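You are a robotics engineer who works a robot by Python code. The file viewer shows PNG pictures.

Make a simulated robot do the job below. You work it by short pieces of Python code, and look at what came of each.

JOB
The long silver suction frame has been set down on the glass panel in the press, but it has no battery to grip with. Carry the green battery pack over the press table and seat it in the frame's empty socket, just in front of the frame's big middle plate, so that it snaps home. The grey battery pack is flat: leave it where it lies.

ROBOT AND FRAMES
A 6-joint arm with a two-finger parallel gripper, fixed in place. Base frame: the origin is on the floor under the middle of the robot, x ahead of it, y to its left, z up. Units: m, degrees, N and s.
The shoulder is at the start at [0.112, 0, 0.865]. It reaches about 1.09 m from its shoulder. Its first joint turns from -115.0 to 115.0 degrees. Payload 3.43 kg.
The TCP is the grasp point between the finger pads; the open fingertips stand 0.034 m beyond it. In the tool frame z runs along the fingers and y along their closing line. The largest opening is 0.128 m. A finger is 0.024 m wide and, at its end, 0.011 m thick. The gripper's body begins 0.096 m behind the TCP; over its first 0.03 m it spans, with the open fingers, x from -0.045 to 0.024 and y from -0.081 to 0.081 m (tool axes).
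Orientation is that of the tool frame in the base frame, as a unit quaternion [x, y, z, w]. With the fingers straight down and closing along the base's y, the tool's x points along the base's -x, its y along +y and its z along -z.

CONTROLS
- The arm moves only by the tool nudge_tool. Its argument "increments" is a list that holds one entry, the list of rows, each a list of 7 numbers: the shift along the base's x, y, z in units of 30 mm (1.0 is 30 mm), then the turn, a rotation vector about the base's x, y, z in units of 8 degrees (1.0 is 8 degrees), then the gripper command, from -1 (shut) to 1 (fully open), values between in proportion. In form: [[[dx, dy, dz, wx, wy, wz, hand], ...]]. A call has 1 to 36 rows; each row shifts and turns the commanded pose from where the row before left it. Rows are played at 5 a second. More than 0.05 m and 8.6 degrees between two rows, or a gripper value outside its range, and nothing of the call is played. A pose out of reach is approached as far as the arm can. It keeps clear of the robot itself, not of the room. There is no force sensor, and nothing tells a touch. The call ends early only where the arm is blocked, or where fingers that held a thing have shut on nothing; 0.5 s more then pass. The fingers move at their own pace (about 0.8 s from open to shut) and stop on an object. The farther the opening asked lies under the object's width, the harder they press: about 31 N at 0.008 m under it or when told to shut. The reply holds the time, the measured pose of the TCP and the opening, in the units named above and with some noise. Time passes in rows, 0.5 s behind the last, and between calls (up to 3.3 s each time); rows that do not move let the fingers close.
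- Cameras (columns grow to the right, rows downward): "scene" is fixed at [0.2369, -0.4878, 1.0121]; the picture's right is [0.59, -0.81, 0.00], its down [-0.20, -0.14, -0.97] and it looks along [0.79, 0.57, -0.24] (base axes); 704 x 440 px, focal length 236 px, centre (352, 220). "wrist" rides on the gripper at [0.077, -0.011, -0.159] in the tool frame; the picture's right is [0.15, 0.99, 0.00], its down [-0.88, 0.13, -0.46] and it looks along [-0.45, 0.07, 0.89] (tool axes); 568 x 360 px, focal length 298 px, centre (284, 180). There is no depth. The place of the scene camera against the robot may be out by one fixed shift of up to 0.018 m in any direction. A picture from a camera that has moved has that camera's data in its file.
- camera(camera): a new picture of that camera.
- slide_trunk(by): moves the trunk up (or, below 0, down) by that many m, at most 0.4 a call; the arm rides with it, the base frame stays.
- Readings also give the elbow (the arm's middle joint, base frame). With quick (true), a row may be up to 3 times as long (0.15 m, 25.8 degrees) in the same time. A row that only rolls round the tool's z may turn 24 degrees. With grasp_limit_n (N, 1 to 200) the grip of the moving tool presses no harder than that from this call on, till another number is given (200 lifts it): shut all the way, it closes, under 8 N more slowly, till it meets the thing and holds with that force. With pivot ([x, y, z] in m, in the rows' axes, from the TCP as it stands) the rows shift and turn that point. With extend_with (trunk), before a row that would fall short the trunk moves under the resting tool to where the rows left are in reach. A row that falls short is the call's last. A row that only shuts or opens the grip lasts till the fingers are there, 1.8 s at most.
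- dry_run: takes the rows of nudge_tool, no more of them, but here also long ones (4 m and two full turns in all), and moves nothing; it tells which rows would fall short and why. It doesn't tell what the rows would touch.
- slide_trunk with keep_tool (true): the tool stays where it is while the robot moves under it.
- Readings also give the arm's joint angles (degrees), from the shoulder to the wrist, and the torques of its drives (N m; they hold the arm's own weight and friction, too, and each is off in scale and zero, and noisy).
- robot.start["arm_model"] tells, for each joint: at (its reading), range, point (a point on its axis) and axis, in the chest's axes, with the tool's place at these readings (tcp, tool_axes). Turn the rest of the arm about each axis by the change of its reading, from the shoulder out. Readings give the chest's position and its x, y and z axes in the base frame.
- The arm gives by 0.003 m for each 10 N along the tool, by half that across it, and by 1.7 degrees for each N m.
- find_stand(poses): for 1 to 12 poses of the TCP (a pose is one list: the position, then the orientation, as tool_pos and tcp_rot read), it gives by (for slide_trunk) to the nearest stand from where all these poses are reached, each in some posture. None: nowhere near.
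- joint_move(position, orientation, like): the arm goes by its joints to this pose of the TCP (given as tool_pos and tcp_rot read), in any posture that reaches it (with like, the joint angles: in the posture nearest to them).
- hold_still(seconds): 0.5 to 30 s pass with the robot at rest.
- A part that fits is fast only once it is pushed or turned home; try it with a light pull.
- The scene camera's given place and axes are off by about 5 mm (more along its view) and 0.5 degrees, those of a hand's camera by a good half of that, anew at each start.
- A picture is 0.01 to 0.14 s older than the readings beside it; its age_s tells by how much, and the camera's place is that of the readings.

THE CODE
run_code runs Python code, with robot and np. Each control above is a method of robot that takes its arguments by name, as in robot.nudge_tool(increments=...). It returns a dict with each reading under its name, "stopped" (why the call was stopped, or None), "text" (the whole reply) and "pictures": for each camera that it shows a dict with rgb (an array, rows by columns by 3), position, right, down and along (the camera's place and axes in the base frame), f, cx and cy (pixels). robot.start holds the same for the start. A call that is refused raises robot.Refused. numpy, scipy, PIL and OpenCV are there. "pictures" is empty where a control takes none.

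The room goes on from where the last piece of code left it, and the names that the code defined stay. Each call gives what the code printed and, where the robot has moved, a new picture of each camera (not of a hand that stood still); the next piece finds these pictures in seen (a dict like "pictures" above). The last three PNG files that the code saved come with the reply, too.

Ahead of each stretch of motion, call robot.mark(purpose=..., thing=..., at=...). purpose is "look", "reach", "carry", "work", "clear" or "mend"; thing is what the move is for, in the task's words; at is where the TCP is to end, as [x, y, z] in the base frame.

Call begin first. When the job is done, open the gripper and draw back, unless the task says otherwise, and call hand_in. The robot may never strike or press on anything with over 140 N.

Request:
begin()

```text
The code runs in /workdir/runs/start0.
time: 0.0
tool_pos: [0.4544, -0.0704, 1.1219]
tcp_rot: [0.0, 1.0, 0.0, 0.0]
gripper_width: 0.128
joint angles: [11.5, -14.2, 0.0, 97.5, 0.0, 96.7, -11.5]
joint torques: [0.57, -6.42, -0.34, -15.26, -0.03, -0.02, -0.01]
elbow: [0.051, 0.0119, 1.283]
trunk travel left (down, up): [-0.38, 0.41]
chest position: [0.1132, 0.0008, 0.8646]
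chest axes: [[1.0, 0.0, 0.0], [0.0, 1.0, 0.0], [0.0, 0.0, 1.0]]
at 0 s; pictures: scene, wrist
```

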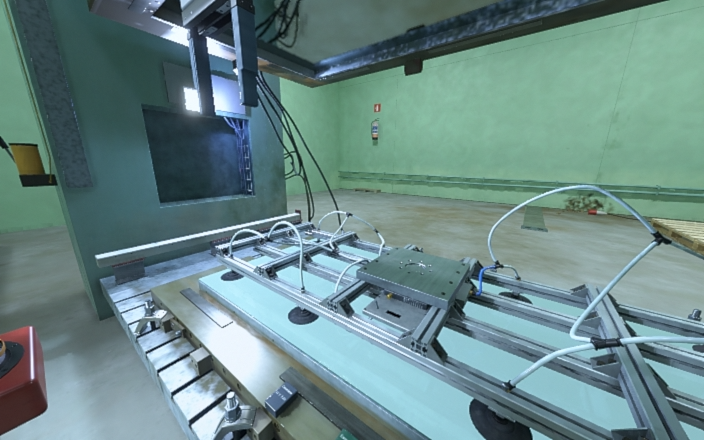

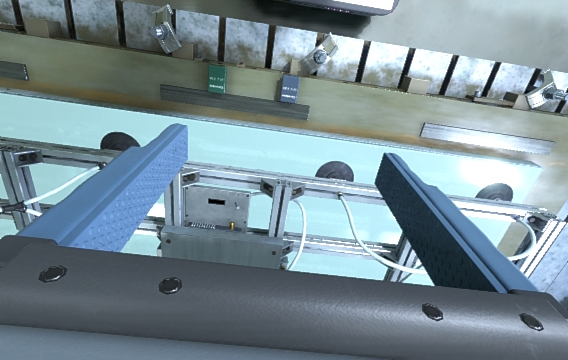

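```python
from PIL import Image
import json
s=robot.start
print(s.keys())
print(s['arm_model'])
for k,p in s['pictures'].items():
    print(k,{a:(b if a!='rgb' else b.shape) for a,b in p.items()})
    im=Image.fromarray(p['rgb']); im.resize((im.width*3,im.height*3),Image.LANCZOS).save(k+'0.png')
```

```text
dict_keys(['stopped', 'text', 'time', 'tool_pos', 'tcp_rot', 'gripper_width', 'joint angles', 'joint torques', 'elbow', 'trunk travel left (down, up)', 'chest position', 'chest axes', 'pictures', 'arm_model'])
{'at': [11.51, -14.24, 0.0, 97.49, 0.0, 96.75, -11.51], 'range': [[-112.0, 112.0], [-18.0, 155.0], [0.0, 0.0], [2.0, 147.0], [-164.0, 164.0], [-115.0, 115.0], [-172.0, 172.0]], 'point': [[0.0, 0.0, -0.0999], [0.0, 0.0, 0.0001], [-0.0304, 0.0062, 0.1222], [-0.0623, 0.0127, 0.4173], [0.0638, -0.013, 0.4739], [0.3417, -0.0696, 0.5075], [0.3417, -0.0696, 0.4375]], 'axis': [[0.0, 0.0, -1.0], [0.1996, 0.9799, 0.0], [0.0, 0.0, 0.0], [0.1996, 0.9799, 0.0], [0.9731, -0.1982, 0.1176], [0.1996, 0.9799, 0.0], [0.0001, -0.0001, -1.0]], 'slides': [False, False, False, False, False, False, False], 'tcp': [0.3417, -0.0696, 0.2565], 'tool_axes': [[-1.0, 0.0, -0.0001], [0.0, 1.0, -0.0001], [0.0001, -0.0001, -1.0]]}
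scene {'position': array([ 0.2369, -0.4878,  1.0121]), 'right': array([ 0.5869, -0.8097,  0.    ]), 'down': array([-0.1973, -0.143 , -0.9698]), 'along': array([ 0.7852,  0.5692, -0.2437]), 'f': 235.9, 'cx': 352.0, 'cy': 220.0, 'age_s': 0.044, 'rgb': (440, 704, 3)}
wrist {'position': array([ 0.3775, -0.0807,  1.2799]), 'right': array([-1.458e-01,  9.893e-01, -1.000e-04]), 'down': array([0.8799, 0.1297, 0.4571]), 'along': array([ 0.4522,  0.0666, -0.8894]), 'f': 298.3, 'cx': 284.0, 'cy': 180.0, 'age_s': 0.03, 'rgb': (360, 568, 3)}
at 0 s; pictures: wrist0.png
```

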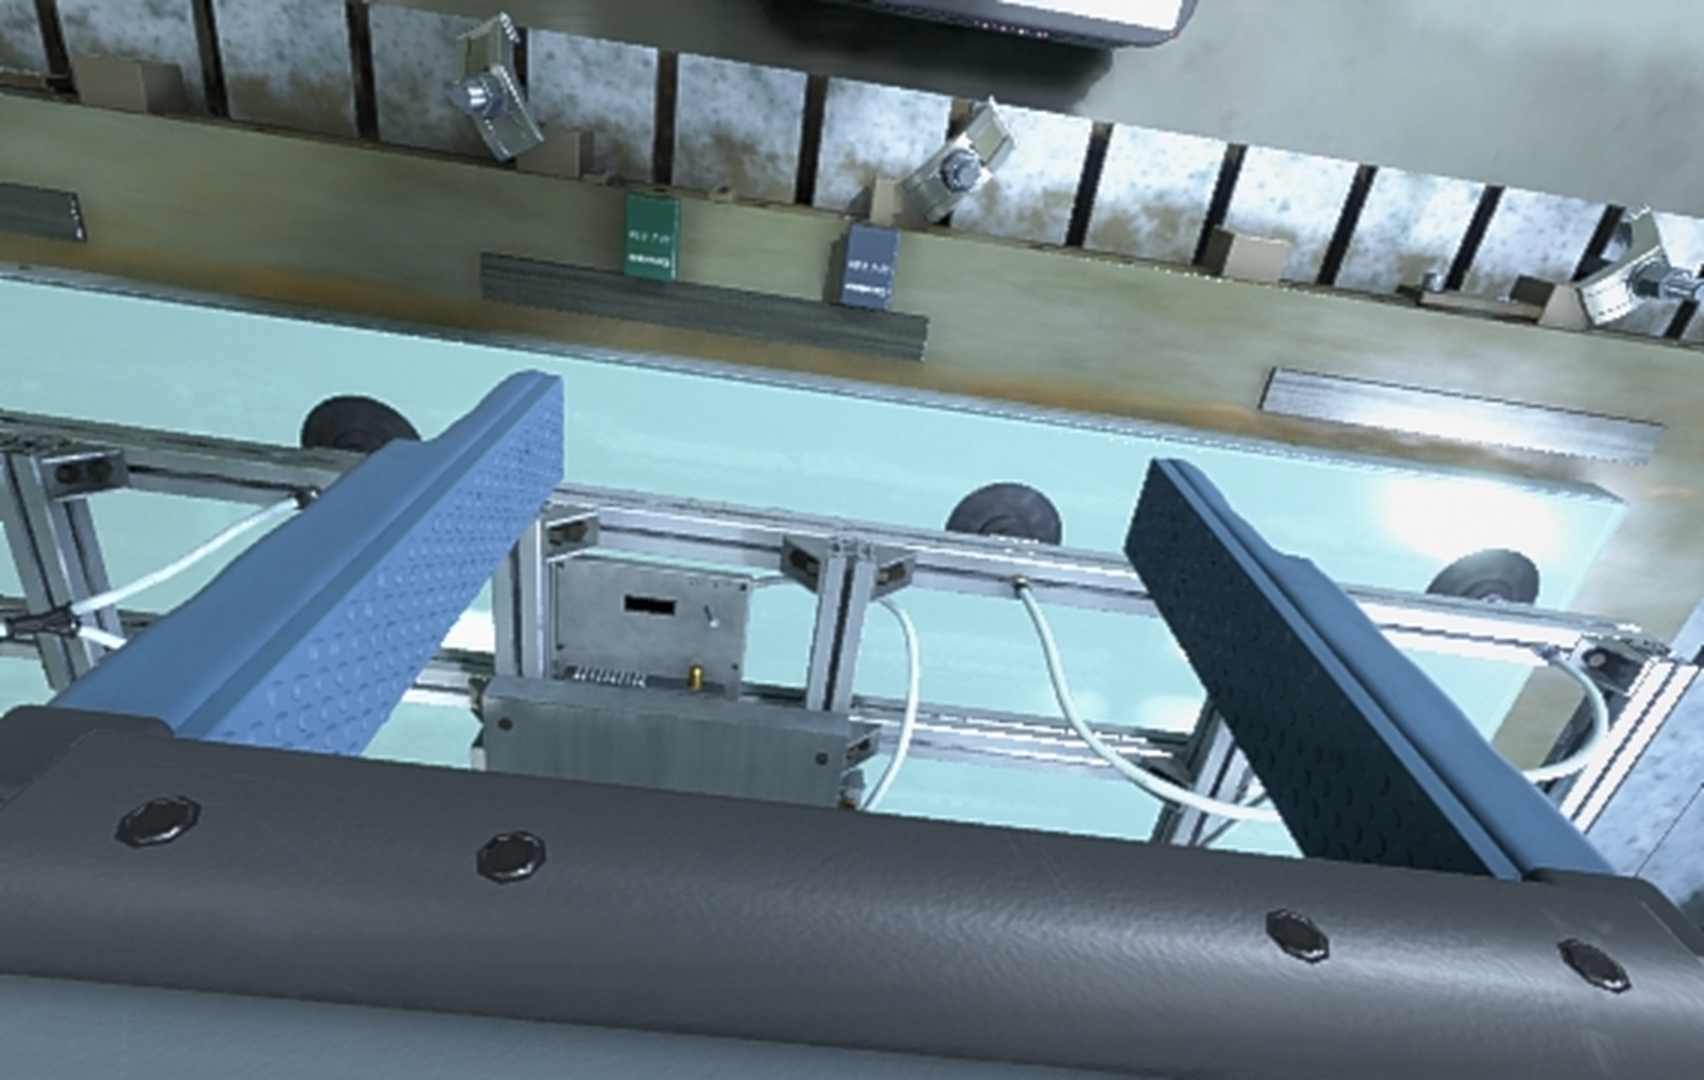

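View /workdir/runs/start0/scene0.png

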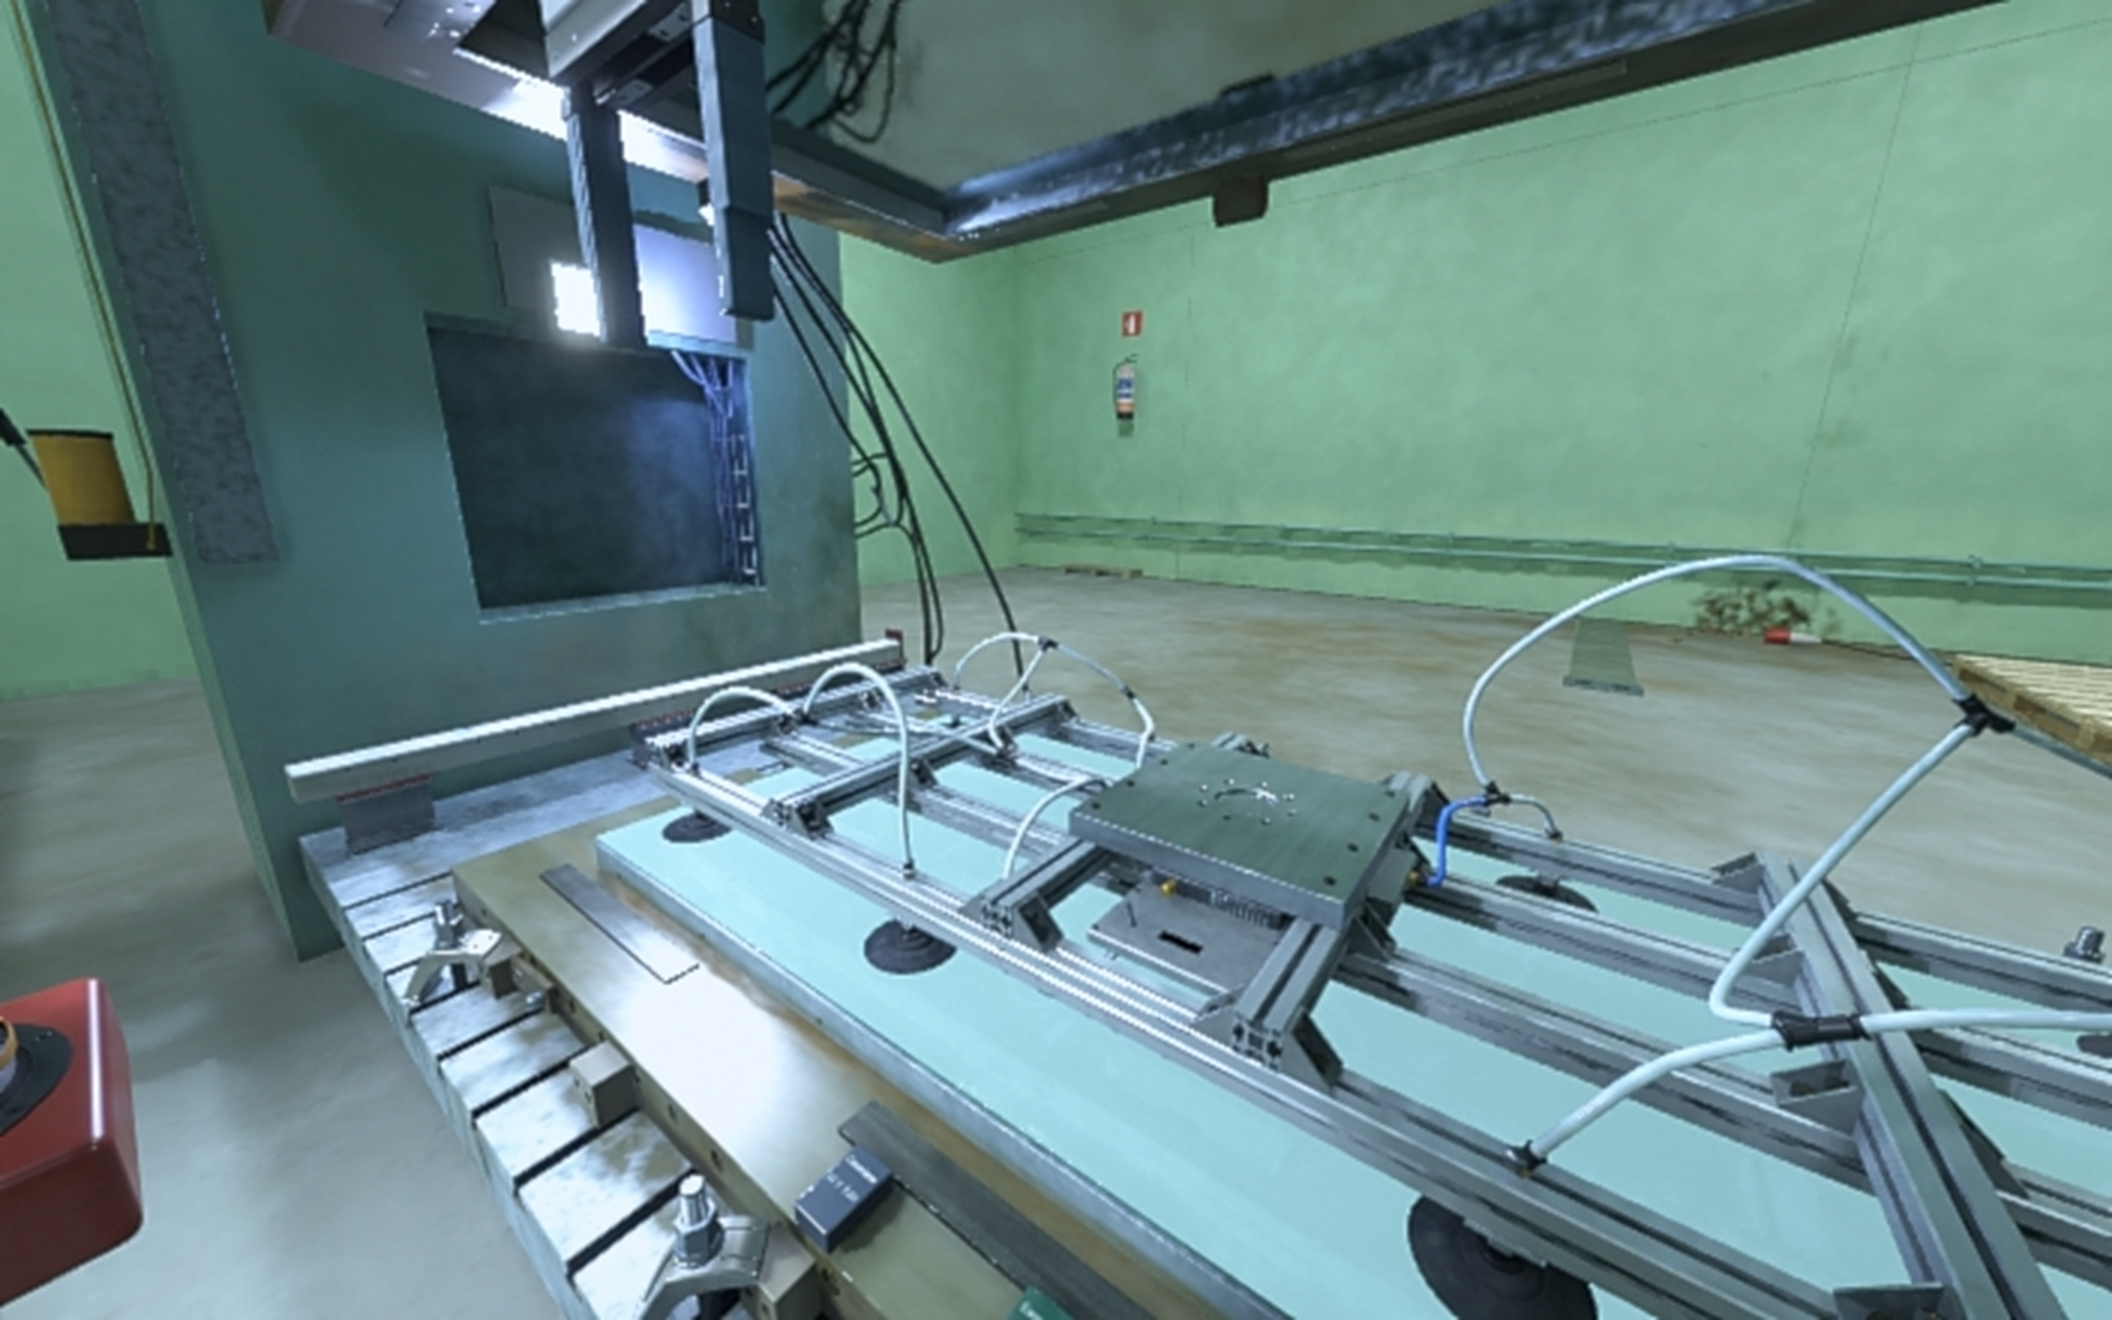

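```python
import cv2
from scipy.spatial.transform import Rotation as R
def grab(cam,n=6):
    ps=[robot.camera(camera=cam)['pictures'][cam] for _ in range(n)]
    p=dict(ps[-1]); p['rgb']=np.mean([q['rgb'].astype(float) for q in ps],0).round().astype(np.uint8)
    for k in ['position','right','down','along']:
        p[k]=np.mean([q[k] for q in ps],0)
    return p
def crop(p,x0,y0,x1,y1,sc,name,grid=10,gamma=1.0):
    a=p['rgb'][y0:y1,x0:x1]
    if gamma!=1: a=(255*(a/255.)**gamma).astype(np.uint8)
    im=cv2.resize(a,None,fx=sc,fy=sc,interpolation=cv2.INTER_CUBIC).copy()
    for x in range((x0+grid-1)//grid*grid,x1,grid):
        X=int((x-x0)*sc); cv2.line(im,(X,0),(X,8),(255,255,0),1); cv2.putText(im,str(x),(X+2,20),0,0.4,(255,255,0),1)
    for y in range((y0+grid-1)//grid*grid,y1,grid):
        Y=int((y-y0)*sc); cv2.line(im,(0,Y),(8,Y),(255,255,0),1); cv2.putText(im,str(y),(10,Y+4),0,0.4,(255,255,0),1)
    if name: Image.fromarray(im).save(name)
    return im
def ray(p,u,v):
    d=p['along']+p['right']*(u-p['cx'])/p['f']+p['down']*(v-p['cy'])/p['f']
    return np.array(p['position']),d/np.linalg.norm(d)
def onz(p,u,v,z):
    o,d=ray(p,u,v); return o+d*(z-o[2])/d[2]
def proj(p,X):
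    d=np.array(X)-p['position']; z=d@p['along']
    return np.array([p['cx']+p['f']*(d@p['right'])/z,p['cy']+p['f']*(d@p['down'])/z])
def tri(*obs):
    A=np.zeros((3,3));b=np.zeros(3)
    for p,u,v in obs:
        o,d=ray(p,u,v);M=np.eye(3)-np.outer(d,d);A+=M;b+=M@o
    X=np.linalg.solve(A,b)
    return X,[np.round(proj(p,X)-[u,v],1) for p,u,v in obs]
S0=grab('scene');W0=grab('wrist')
crop(W0,195,50,315,120,12,'a.png')
crop(W0,170,170,290,250,12,'b.png')
crop(S0,255,360,375,440,12,'c.png')
```

```text
at 0 s; pictures: a.png, b.png, c.png
```

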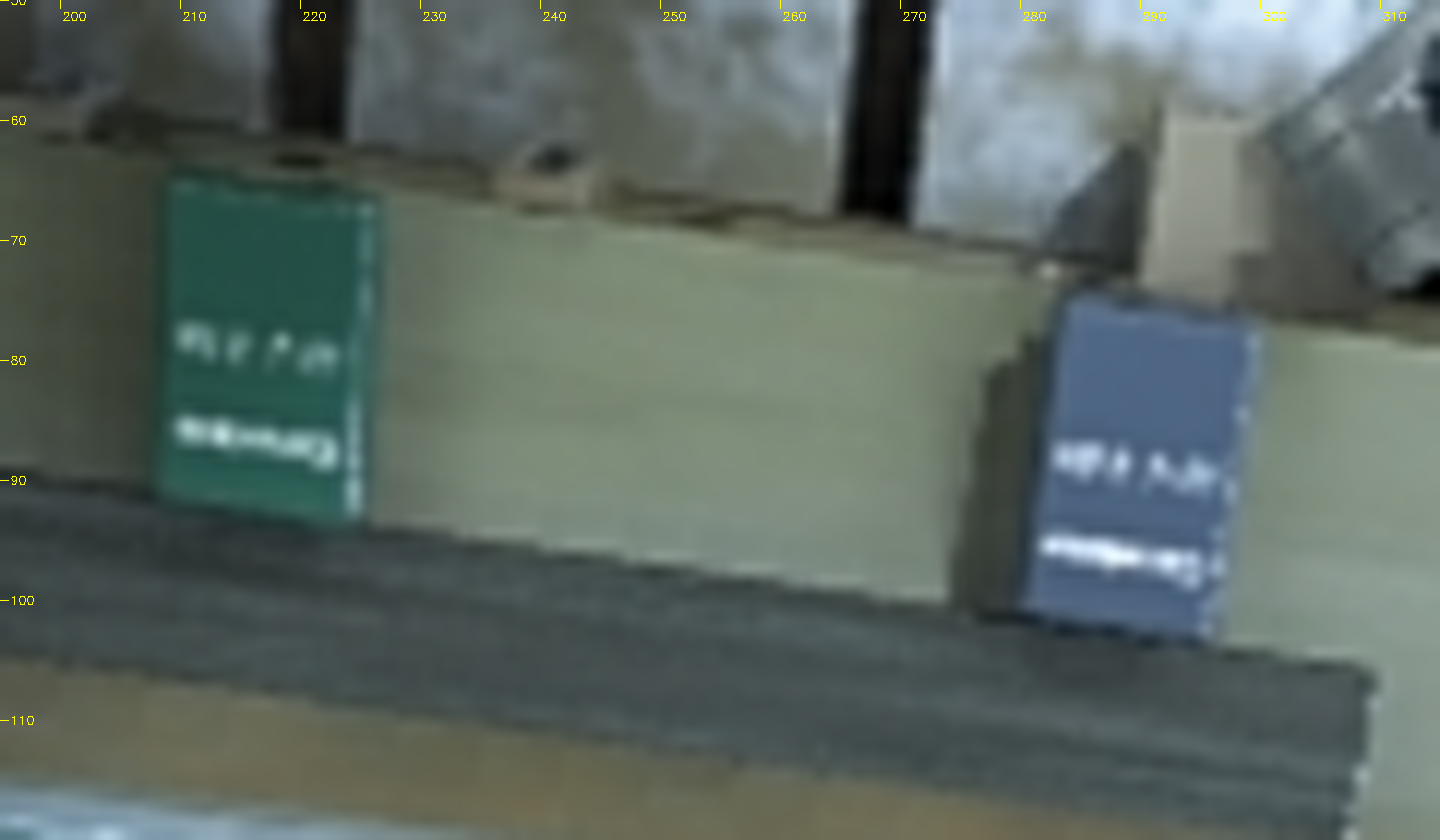

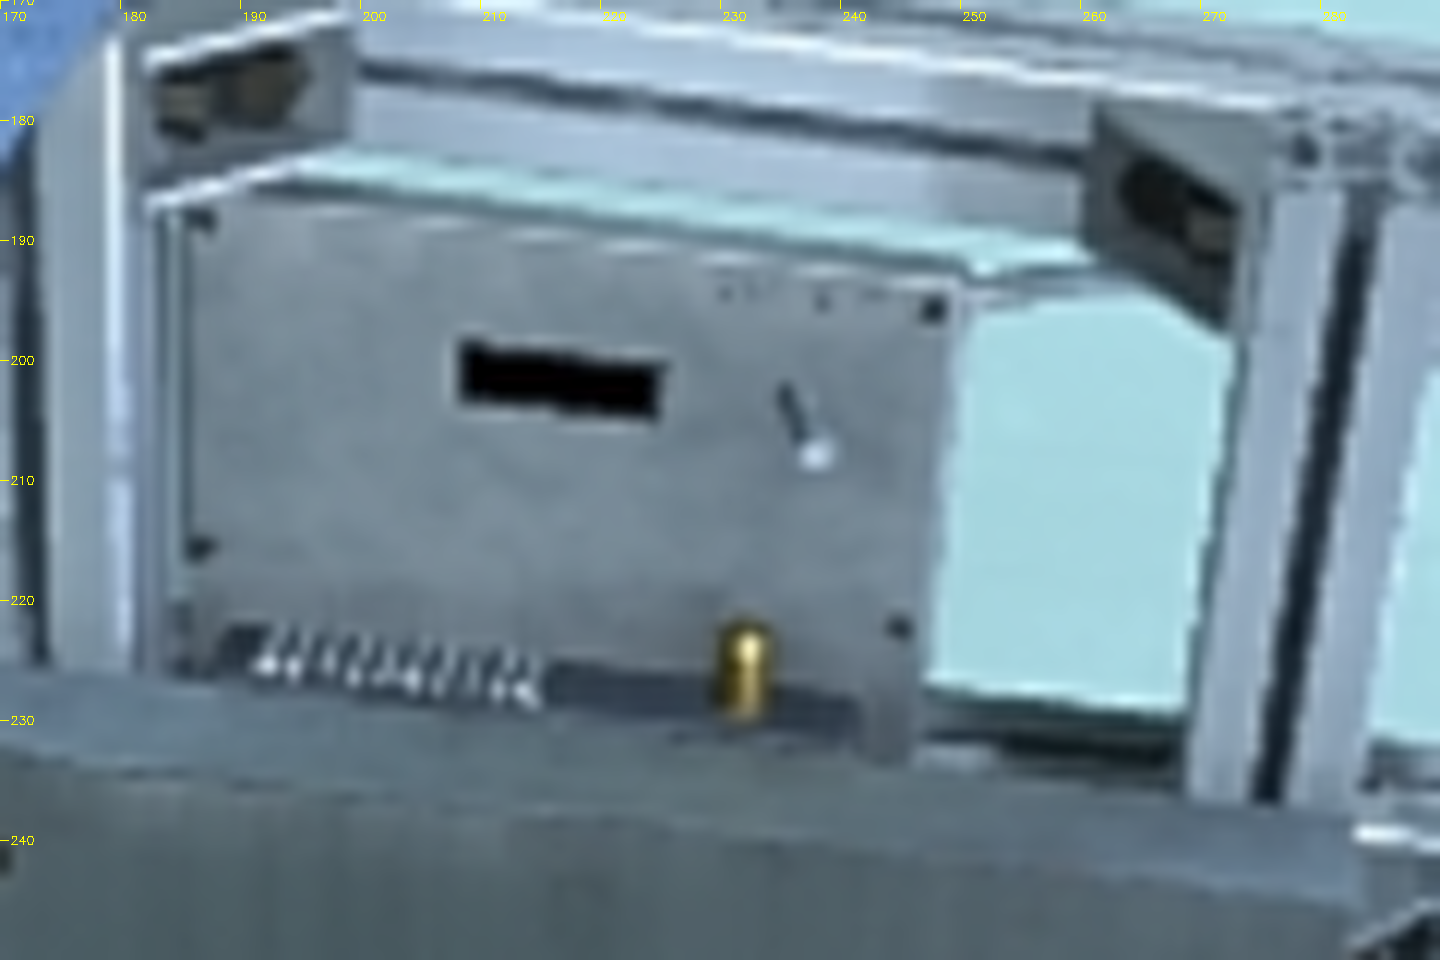

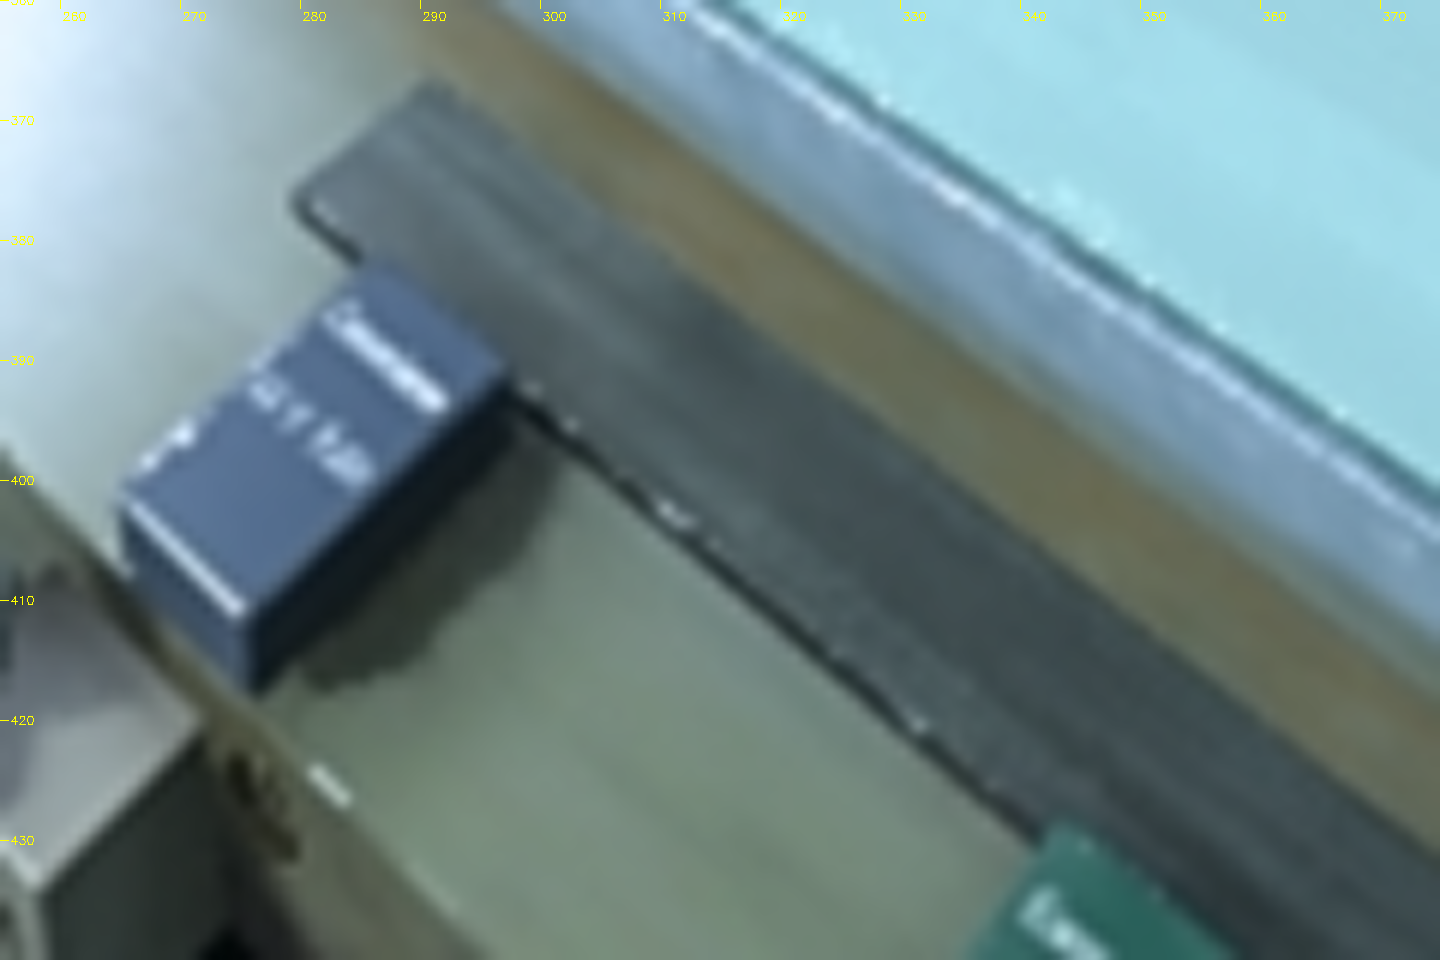

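```python
crop(S0,320,250,460,360,10,'a.png')
crop(S0,170,0,290,130,8,'b.png')
def T(n,w,s_): 
    X,e=tri((W0,*w),(S0,*s_)); print(n,X.round(4),e); return X
T('grey near +y',(300,76.3),(264.8,401.5))
T('grey near -y',(283.3,74.2),(275.7,411.7))
T('grey far +y',(296.5,103.3),(286.5,380.7))
T('grey far -y',(280.2,101.2),(297.5,390))
T('green far +y',(225,93.7),(343.5,427.8))
T('strip',(309.8,105.8),(279,376.5))
```

```text
grey near +y [ 0.4942 -0.0182  0.3995] [array([-0.1,  0.1]), array([-0.2,  0.1])]
grey near -y [ 0.4944 -0.0653  0.4022] [array([ 0.1, -0.1]), array([ 0.1, -0.1])]
grey far +y [ 0.5692 -0.0149  0.3978] [array([ 0.2, -0.3]), array([ 0.3, -0.2])]
grey far -y [ 0.5693 -0.0627  0.3979] [array([ 0.4, -0.5]), array([ 0.6, -0.4])]
green far +y [ 0.571  -0.2235  0.3957] [array([ 0.5, -0.8]), array([ 1. , -0.8])]
strip [0.5741 0.0271 0.3815] [array([ 0.2, -0.4]), array([ 0.4, -0.2])]
at 0 s; pictures: a.png, b.png
```

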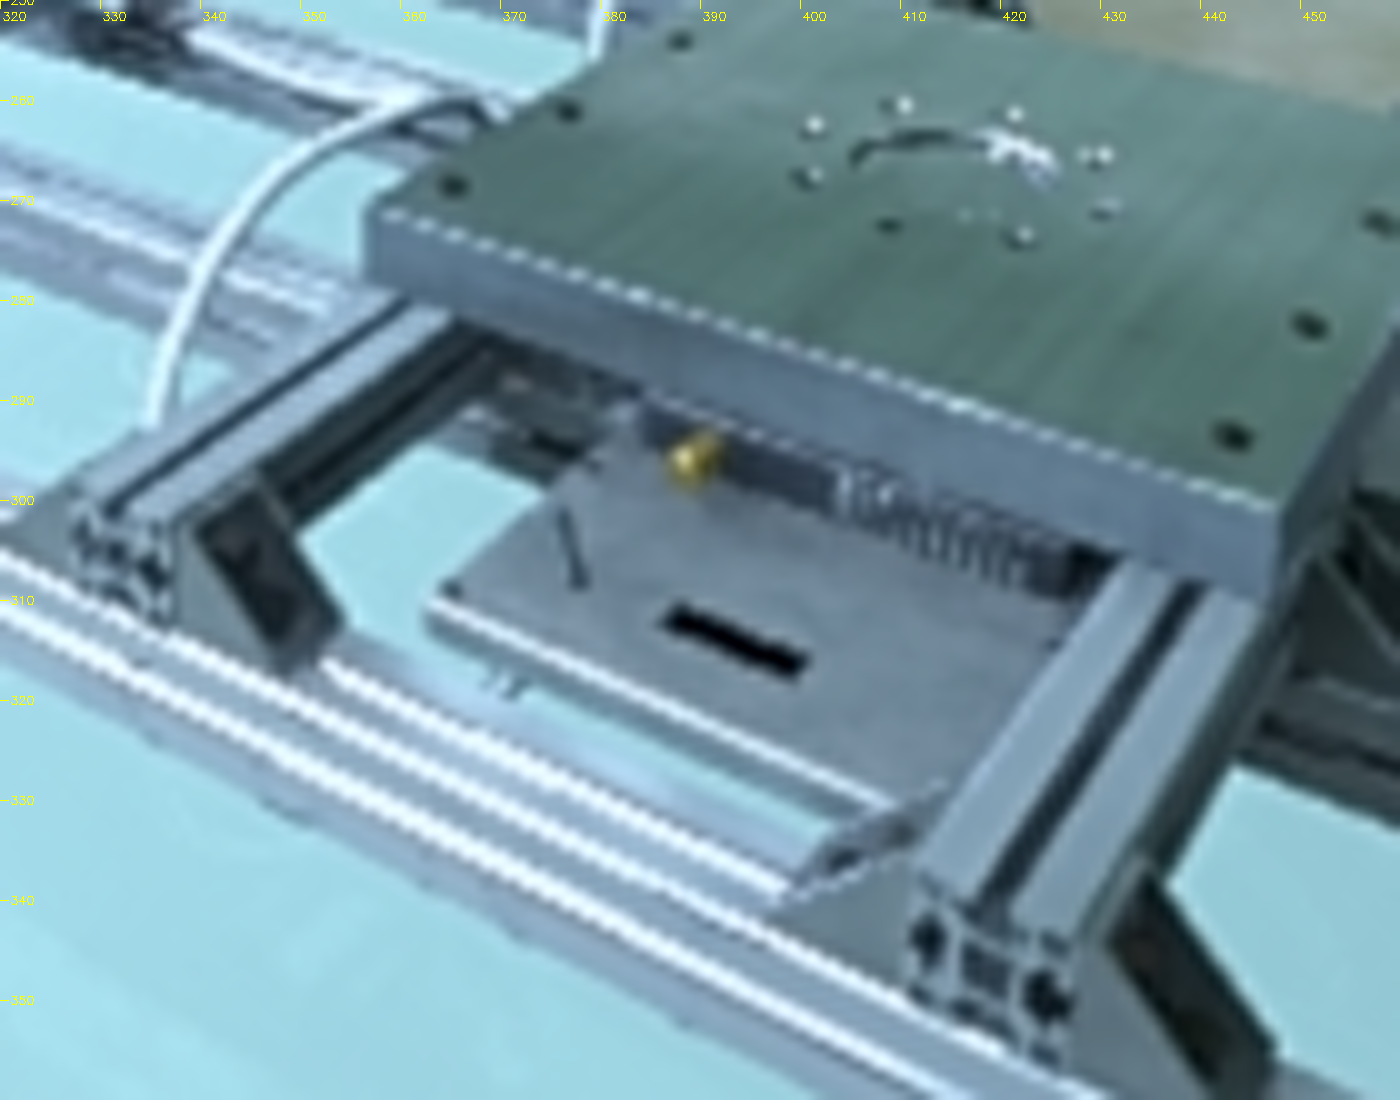

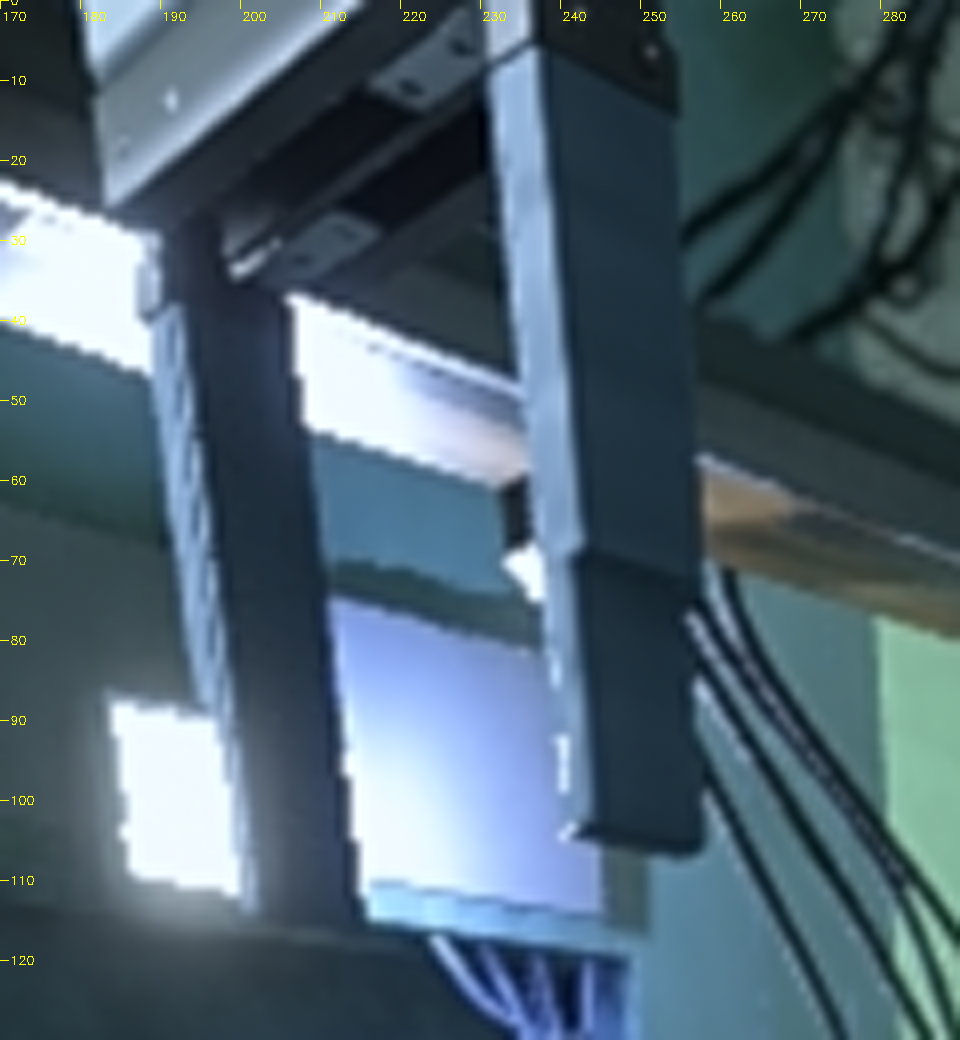

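```python
T('slot near -y',(208.3,198.3),(399.2,318))
T('slot near +y',(225.5,200.2),(385.7,312.3))
T('slot far +y',(224.8,205.3),(388.3,310.2))
T('slot far -y',(208.1,203.4),(401.3,315.8))
T('screw',(247.8,195.8),(365.2,308.8))
T('pin base',(237.8,207.8),(376.5,300.5))
T('pin base2',(235.3,202.2),(378,308.5))
T('brass',(232.2,223.5),(388.7,296))
T('plate screw +y',(273.9,253),(365.3,268.5))
T('plate screw -y',(168.5,241.2),(443.2,293.5))
T('rail +y end top',(281.5,186),(331.3,301.5))
T('plate corner +y top',(283.3,245.8),(356.7,270.7))
for y in (-0.064,-0.075,0.064,0.075):
  for x in (-0.012,0.012):
    X=np.array(s['tool_pos'])+[x,y,-0.034]; print(x,y,proj(S0,X),proj(W0,X))
for uv in [(208.7,64.3),(226.5,66.3),(225,93.7),(208,91.6)]: print(onz(W0,*uv,0.399))
print(onz(S0,275.7,411.7,0.40),[ (z,proj(S0,[0.4953,-0.0638,z])) for z in (0.4,0.39,0.38,0.37)])
```

```text
slot near -y [ 0.845  -0.2319  0.5352] [array([ 0.5, -0.6]), array([ 0.6, -0.4])]
slot near +y [ 0.8459 -0.1831  0.534 ] [array([ 0.3, -0.3]), array([ 0.3, -0.2])]
slot far +y [ 0.864  -0.1838  0.5324] [array([ 0.5, -0.5]), array([ 0.5, -0.3])]
slot far -y [ 0.863  -0.2317  0.533 ] [array([ 0.8, -0.8]), array([ 0.8, -0.6])]
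screw [ 0.8206 -0.1201  0.5356] [array([ 0.3, -0.3]), array([ 0.3, -0.2])]
pin base [ 0.8511 -0.144   0.5592] [array([ 0.1, -0.1]), array([ 0.1, -0. ])]
pin base2 [ 0.847  -0.154   0.5359] [array([ 0.4, -0.4]), array([ 0.4, -0.3])]
brass [ 0.9153 -0.157   0.5487] [array([ 0.2, -0.2]), array([ 0.1, -0.1])]
plate screw +y [ 0.9687 -0.0234  0.5957] [array([ 0.1, -0.1]), array([ 0.1, -0.1])]
plate screw -y [ 0.9669 -0.3274  0.5958] [array([ 0.9, -0.8]), array([ 0.8, -0.6])]
rail +y end top [ 0.7579 -0.0294  0.5627] [array([ 0.8, -1. ]), array([ 0.9, -0.6])]
plate corner +y top [9.435e-01 9.000e-04 5.891e-01] [array([ 0.1, -0.1]), array([ 0.1, -0.1])]
-0.012 -0.064 [238.49362894 107.14353748] [189.03415591 122.89694266]
0.012 -0.064 [253.54462179 109.92601785] [188.97067111 156.25989573]
-0.012 -0.075 [242.60992812 106.15015136] [172.10003036 120.50976283]
0.012 -0.075 [257.70765476 109.0339758 ] [172.92563588 154.11635362]
-0.012 0.064 [199.68506648 116.5092045 ] [377.18997624 149.42100372]
0.012 0.064 [213.89786128 118.42140526] [367.6714373  180.13348731]
-0.012 0.075 [196.97352552 117.16358045] [392.63224331 151.59787836]
0.012 0.075 [211.10059572 119.02079483] [382.37231847 182.09745668]
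[ 0.49949545 -0.27348104  0.399     ]
[ 0.49752672 -0.22442305  0.399     ]
[ 0.57278122 -0.22434684  0.399     ]
[ 0.57398681 -0.2731429   0.399     ]
[ 0.49498292 -0.0637016   0.4       ] [(0.4, array([275.8090926 , 411.61249641])), (0.39, array([276.12071407, 414.66833635])), (0.38, array([276.42979686, 417.69928129])), (0.37, array([276.73637186, 420.70563421]))]
at 0 s; pictures: none, as the robot has not moved
```

```python
S0=grab('scene',16)
crop(S0,258,375,303,425,20,'a.png',grid=5,gamma=0.7)
def Rt(a,yaw=0): # a>0: fingers lean toward -x
    return R.from_euler('z',yaw,degrees=True)*R.from_euler('y',a,degrees=True)*R.from_quat([0,1,0,0])
print(Rt(30).as_matrix().round(3))
am=s['arm_model']
def fk(q,chest=np.array(s['chest position'])):
    Rm=np.eye(3);t=np.zeros(3);pts=[]
    for i in range(7):
        ax=np.array(am['axis'][i]);p=np.array(am['point'][i])
        pts.append(Rm@p+t+chest)
        if not ax.any(): continue
        Ri=R.from_rotvec(ax/np.linalg.norm(ax)*np.radians(q[i]-am['at'][i])).as_matrix()
        t=t+Rm@(p-Ri@p);Rm=Rm@Ri
    return Rm@np.array(am['tcp'])+t+chest,Rm@np.array(am['tool_axes']).T,np.array(pts)
from scipy.optimize import least_squares
def ik(P,Ro,q0,chest=np.array(s['chest position'])):
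    def f(q):
        p,r,_=fk(q,chest); return np.r_[(p-P)*10,(Ro.inv()*R.from_matrix(r)).as_rotvec(),q[2],(q-q0)*1e-5]
    return least_squares(f,np.array(q0,float)).x
for dz in (0,-0.2,-0.37,0.2):
    ch=np.array(s['chest position'])+[0,0,dz]
    q=np.array(s['joint angles'],float); print('trunk',dz)
    for P,a in [((0.57,-0.17,0.85),15),((0.68,-0.249,0.56),30),((0.57,-0.249,0.41),33),((0.58,-0.249,0.55),25),((0.65,-0.24,0.63),0),((0.72,-0.23,0.66),-20),((0.76,-0.22,0.66),-30),((0.79,-0.21,0.66),-40),((0.82,-0.21,0.66),-50),((0.84,-0.208,0.64),-57),((0.84,-0.208,0.58),-57)]:
        q=ik(np.array(P),Rt(a),q,ch); print(P,a,q.round(0))
```

```text
[[-0.866  0.    -0.5  ]
 [ 0.     1.     0.   ]
 [ 0.5    0.    -0.866]]
trunk 0
(0.57, -0.17, 0.85) 15 [ 18.  17.   0. 102.  -5.  76. -16.]
(0.68, -0.249, 0.56) 30 [ 20.  63.   0.  68. -10.  78. -15.]
(0.57, -0.249, 0.41) 33 [ 23.  70.  -0.  82. -14.  60. -12.]
(0.58, -0.249, 0.55) 25 [ 24.  51.  -0.  94. -11.  59. -16.]
(0.65, -0.24, 0.63) 0 [ 24.  37.  -0. 103.   0.  40. -24.]
(0.72, -0.23, 0.66) -20 [ 24.  34.  -0. 106.  21.  23. -42.]
(0.76, -0.22, 0.66) -30 [ 23.  35.  -0. 107.  49.  15. -69.]
(0.79, -0.21, 0.66) -40 [  22.   37.   -0.  109.  103.   14. -121.]
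(0.82, -0.21, 0.66) -50 [  22.   40.   -0.  108.  133.   23. -150.]
(0.84, -0.208, 0.64) -57 [  22.   45.    0.  107.  144.   33. -161.]
(0.84, -0.208, 0.58) -57 [  22.   52.    0.  105.  148.   37. -166.]
trunk -0.2
(0.57, -0.17, 0.85) 15 [ 18.  12.   0.  80.  -5. 102. -19.]
(0.68, -0.249, 0.56) 30 [ 20.  48.  -0.  67. -10.  93. -18.]
(0.57, -0.249, 0.41) 33 [ 23.  48.  -0.  91. -13.  72. -15.]
(0.58, -0.249, 0.55) 25 [ 24.  33.   0.  94. -10.  77. -19.]
(0.65, -0.24, 0.63) 0 [ 24.  22.   0.  95.   0.  63. -24.]
(0.72, -0.23, 0.66) -20 [ 24.  19.  -0.  98.  11.  45. -31.]
(0.76, -0.22, 0.66) -30 [ 23.  20.   0. 100.  20.  34. -37.]
(0.79, -0.21, 0.66) -40 [ 22.  20.   0. 103.  37.  24. -52.]
(0.82, -0.21, 0.66) -50 [ 22.  22.  -0. 105.  72.  18. -86.]
(0.84, -0.208, 0.64) -57 [  22.   25.   -0.  107.  110.   20. -123.]
(0.84, -0.208, 0.58) -57 [  22.   31.   -0.  108.  126.   23. -140.]
trunk -0.37
(0.57, -0.17, 0.85) 15 [ 18.  21.   0.  43.  -6. 130. -21.]
(0.68, -0.249, 0.56) 30 [ 20.  42.  -0.  53. -11. 113. -21.]
(0.57, -0.249, 0.41) 33 [ 23.  34.  -0.  89. -12.  87. -19.]
(0.58, -0.249, 0.55) 25 [ 24.  24.  -0.  82. -10.  96. -23.]
(0.65, -0.24, 0.63) 0 [ 24.  18.  -0.  78.   0.  84. -24.]
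(0.72, -0.23, 0.66) -20 [ 24.  15.   0.  80.   9.  67. -26.]
(0.76, -0.22, 0.66) -30 [ 23.  14.   0.  83.  14.  55. -28.]
(0.79, -0.21, 0.66) -40 [ 22.  13.  -0.  88.  21.  43. -33.]
(0.82, -0.21, 0.66) -50 [ 22.  14.  -0.  92.  34.  31. -45.]
(0.84, -0.208, 0.64) -57 [ 22.  15.   0.  96.  54.  23. -64.]
(0.84, -0.208, 0.58) -57 [ 22.  18.   0. 101.  71.  19. -83.]
trunk 0.2
(0.57, -0.17, 0.85) 15 [ 18.  32.  -0. 110.  -6.  52. -14.]
(0.68, -0.249, 0.56) 30 [ 20.  85.   0.  52. -10.  71. -14.]
(0.57, -0.249, 0.41) 33 [ 23.  97.  -0.  55. -14.  59. -12.]
(0.58, -0.249, 0.55) 25 [ 24.  74.  -0.  82. -13.  48. -13.]
(0.65, -0.24, 0.63) 0 [ 24.  59.  -0.  97.   0.  24. -24.]
(0.72, -0.23, 0.66) -20 [ 24.  56.  -0. 102.  62.   9. -84.]
(0.76, -0.22, 0.66) -30 [  23.   58.    0.  101.  121.   13. -142.]
(0.79, -0.21, 0.66) -40 [  22.   60.   -0.  101.  143.   24. -163.]
(0.82, -0.21, 0.66) -50 [  22.   64.   -0.   99.  150.   35. -169.]
(0.84, -0.208, 0.64) -57 [  22.   70.   -0.   95.  153.   43. -172.]
(0.84, -0.208, 0.58) -57 [  22.   78.    0.   89.  153.   45. -173.]
at 0 s; pictures: a.png
```

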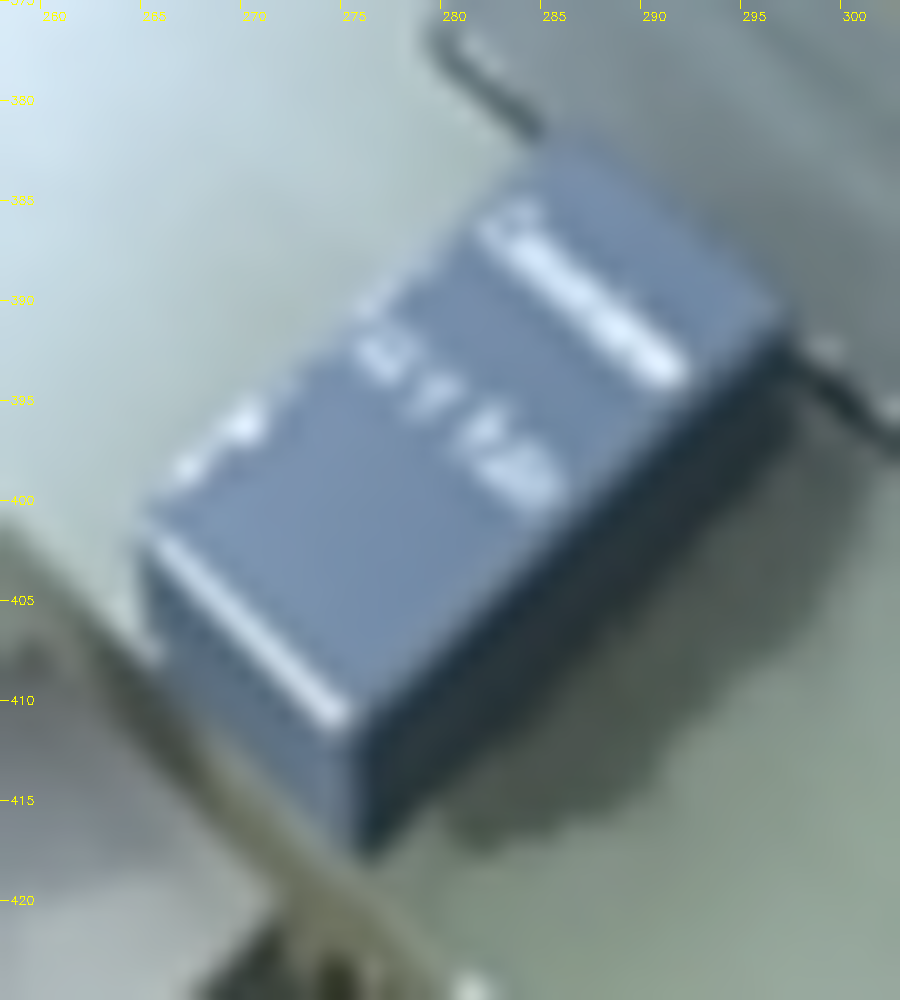

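```python
def show(r):
    for k in ['stopped','time','tool_pos','tcp_rot','gripper_width','joint angles','joint torques','chest position']: print(k,r.get(k))
robot.mark(purpose='reach',thing='green battery pack',at=[0.572,-0.249,0.418])
r=robot.slide_trunk(by=-0.36);show(r)
S1=grab('scene');W1=grab('wrist')
crop(S1,100,40,380,380,4,'a.png',grid=20)
```

```text
stopped None
time 5.0
tool_pos [0.5272, -0.07, 0.7623]
tcp_rot [0.0, 1.0, 0.0, 0.0]
gripper_width 0.128
joint angles [12.5, -17.8, 0.0, 100.3, 0.0, 97.4, -12.5]
joint torques [1.02, -5.31, -0.53, -14.8, -0.01, -0.03, -0.06]
chest position [0.2121, 0.0, 0.5048]
at 5 s; pictures: scene, wrist, a.png
```

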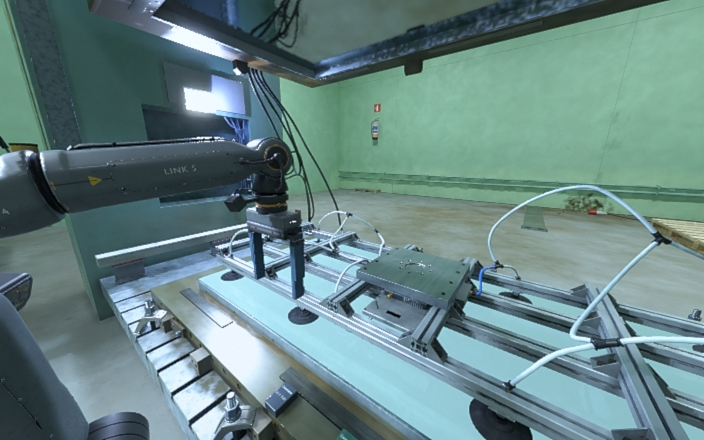

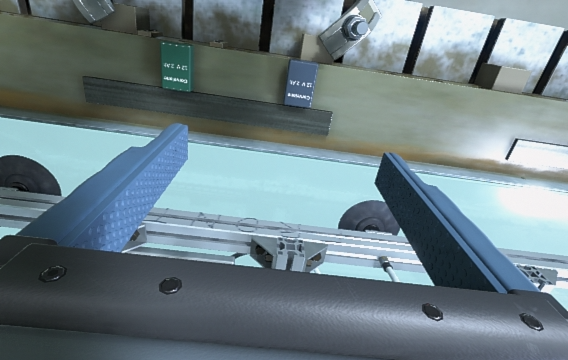

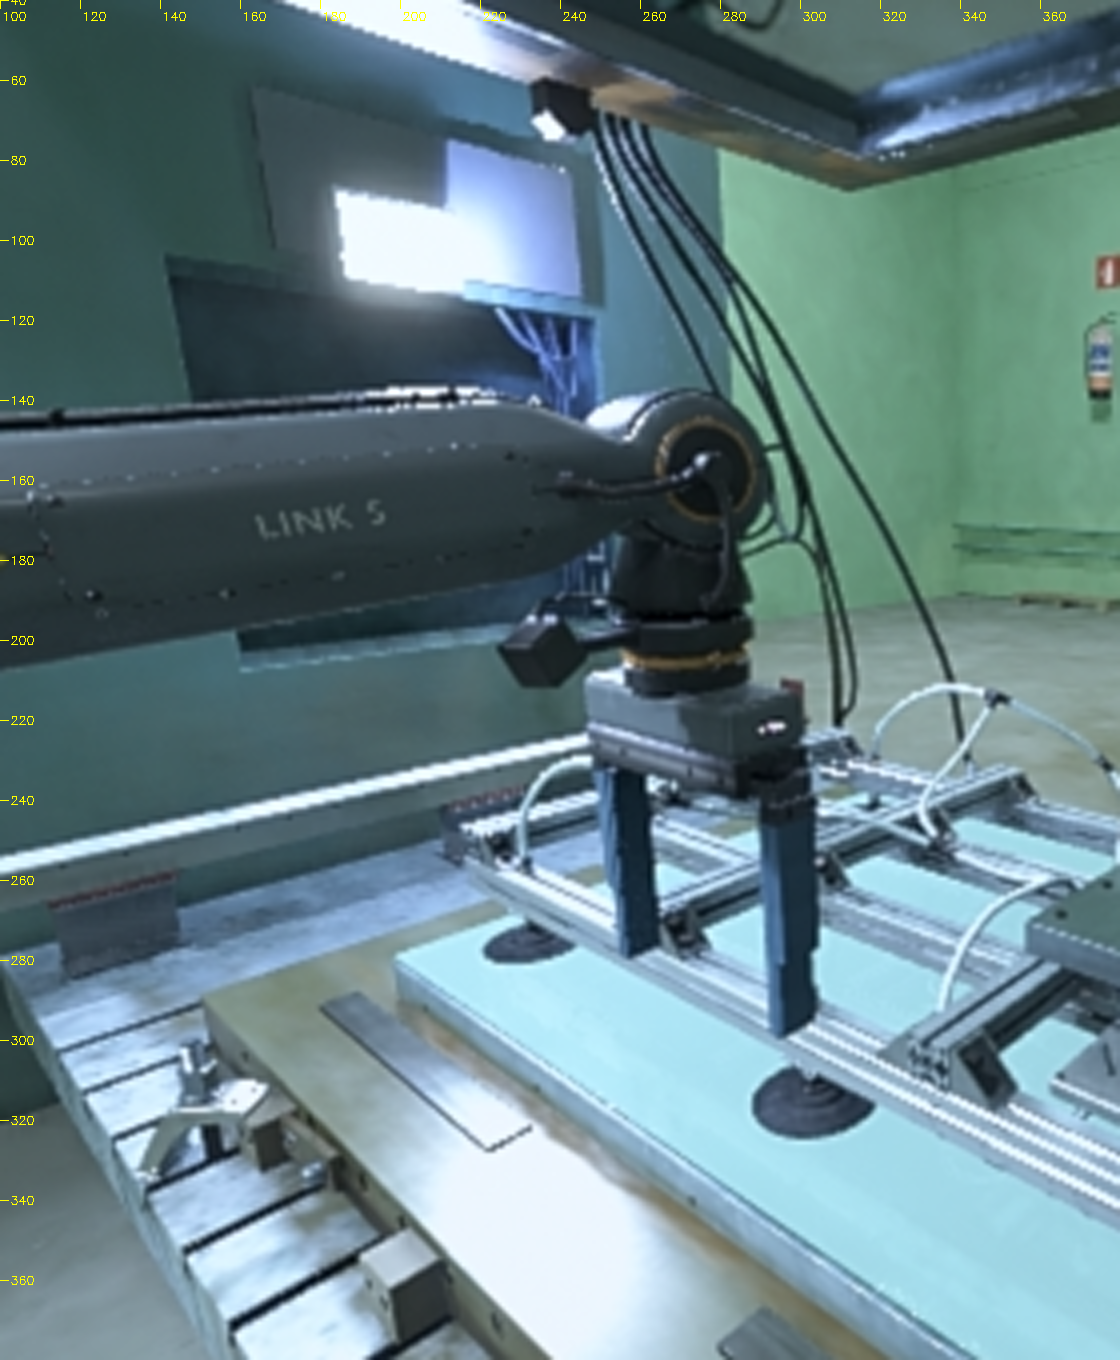

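```python
print(r['chest axes'])
crop(W1,145,28,215,105,14,'a.png',grid=5)
crop(W1,110,190,350,290,6,'b.png',grid=10)
crop(S1,240,200,320,310,10,'c.png',grid=10,gamma=0.7)
for y in (-0.064,-0.075,0.064,0.075):
  for x in (-0.012,0.012):
    X=np.array(r['tool_pos'])+[x,y,-0.034]; print(x,y,proj(S1,X).round(1),proj(W1,X).round(1))
ch=np.array(r['chest position'])
q=np.array(r['joint angles'],float)
for P,a in [((0.66,-0.249,0.55),30),((0.64,-0.249,0.52),35),((0.57,-0.249,0.418),35),((0.58,-0.249,0.55),25),((0.65,-0.24,0.63),0),((0.72,-0.23,0.66),-20),((0.76,-0.22,0.66),-30),((0.79,-0.21,0.66),-40),((0.82,-0.21,0.66),-50),((0.826,-0.208,0.63),-55),((0.826,-0.208,0.57),-55)]:
    q=ik(np.array(P),Rt(a),q,ch); print(P,a,q.round(0))
```

```text
[[1.0, 0.0, -0.0001], [0.0, 1.0, 0.0], [0.0001, 0.0, 1.0]]
-0.012 -0.064 [292.6 301.9] [190.1 123.6]
0.012 -0.064 [301.4 296.6] [189.9 156.9]
-0.012 -0.075 [296.2 303.7] [173.2 121.3]
0.012 -0.075 [304.9 298.3] [173.9 154.7]
-0.012 0.064 [256.8 283.6] [377.6 150.1]
0.012 0.064 [265.6 279.6] [368.  180.7]
-0.012 0.075 [254.1 282.2] [392.9 152.3]
0.012 0.075 [262.9 278.3] [382.7 182.7]
(0.66, -0.249, 0.55) 30 [ 23.  25.  -0.  84. -12.  98. -22.]
(0.64, -0.249, 0.52) 35 [ 24.  27.   0.  88. -13.  98. -22.]
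(0.57, -0.249, 0.418) 35 [ 26.  25.   0. 106. -15.  81. -20.]
(0.58, -0.249, 0.55) 25 [ 28.  13.   0. 100. -11.  89. -25.]
(0.65, -0.24, 0.63) 0 [ 29.   5.   0.  96.   0.  79. -29.]
(0.72, -0.23, 0.66) -20 [ 29.   3.   0.  97.  11.  63. -32.]
(0.76, -0.22, 0.66) -30 [ 28.   2.  -0. 100.  17.  52. -35.]
(0.79, -0.21, 0.66) -40 [ 27.   1.  -0. 104.  26.  41. -42.]
(0.82, -0.21, 0.66) -50 [ 27.   2.  -0. 107.  43.  31. -56.]
(0.826, -0.208, 0.63) -55 [ 27.   3.  -0. 113.  63.  25. -77.]
(0.826, -0.208, 0.57) -55 [ 27.   7.   0. 118.  81.  22. -96.]
at 5 s; pictures: a.png, b.png, c.png
```

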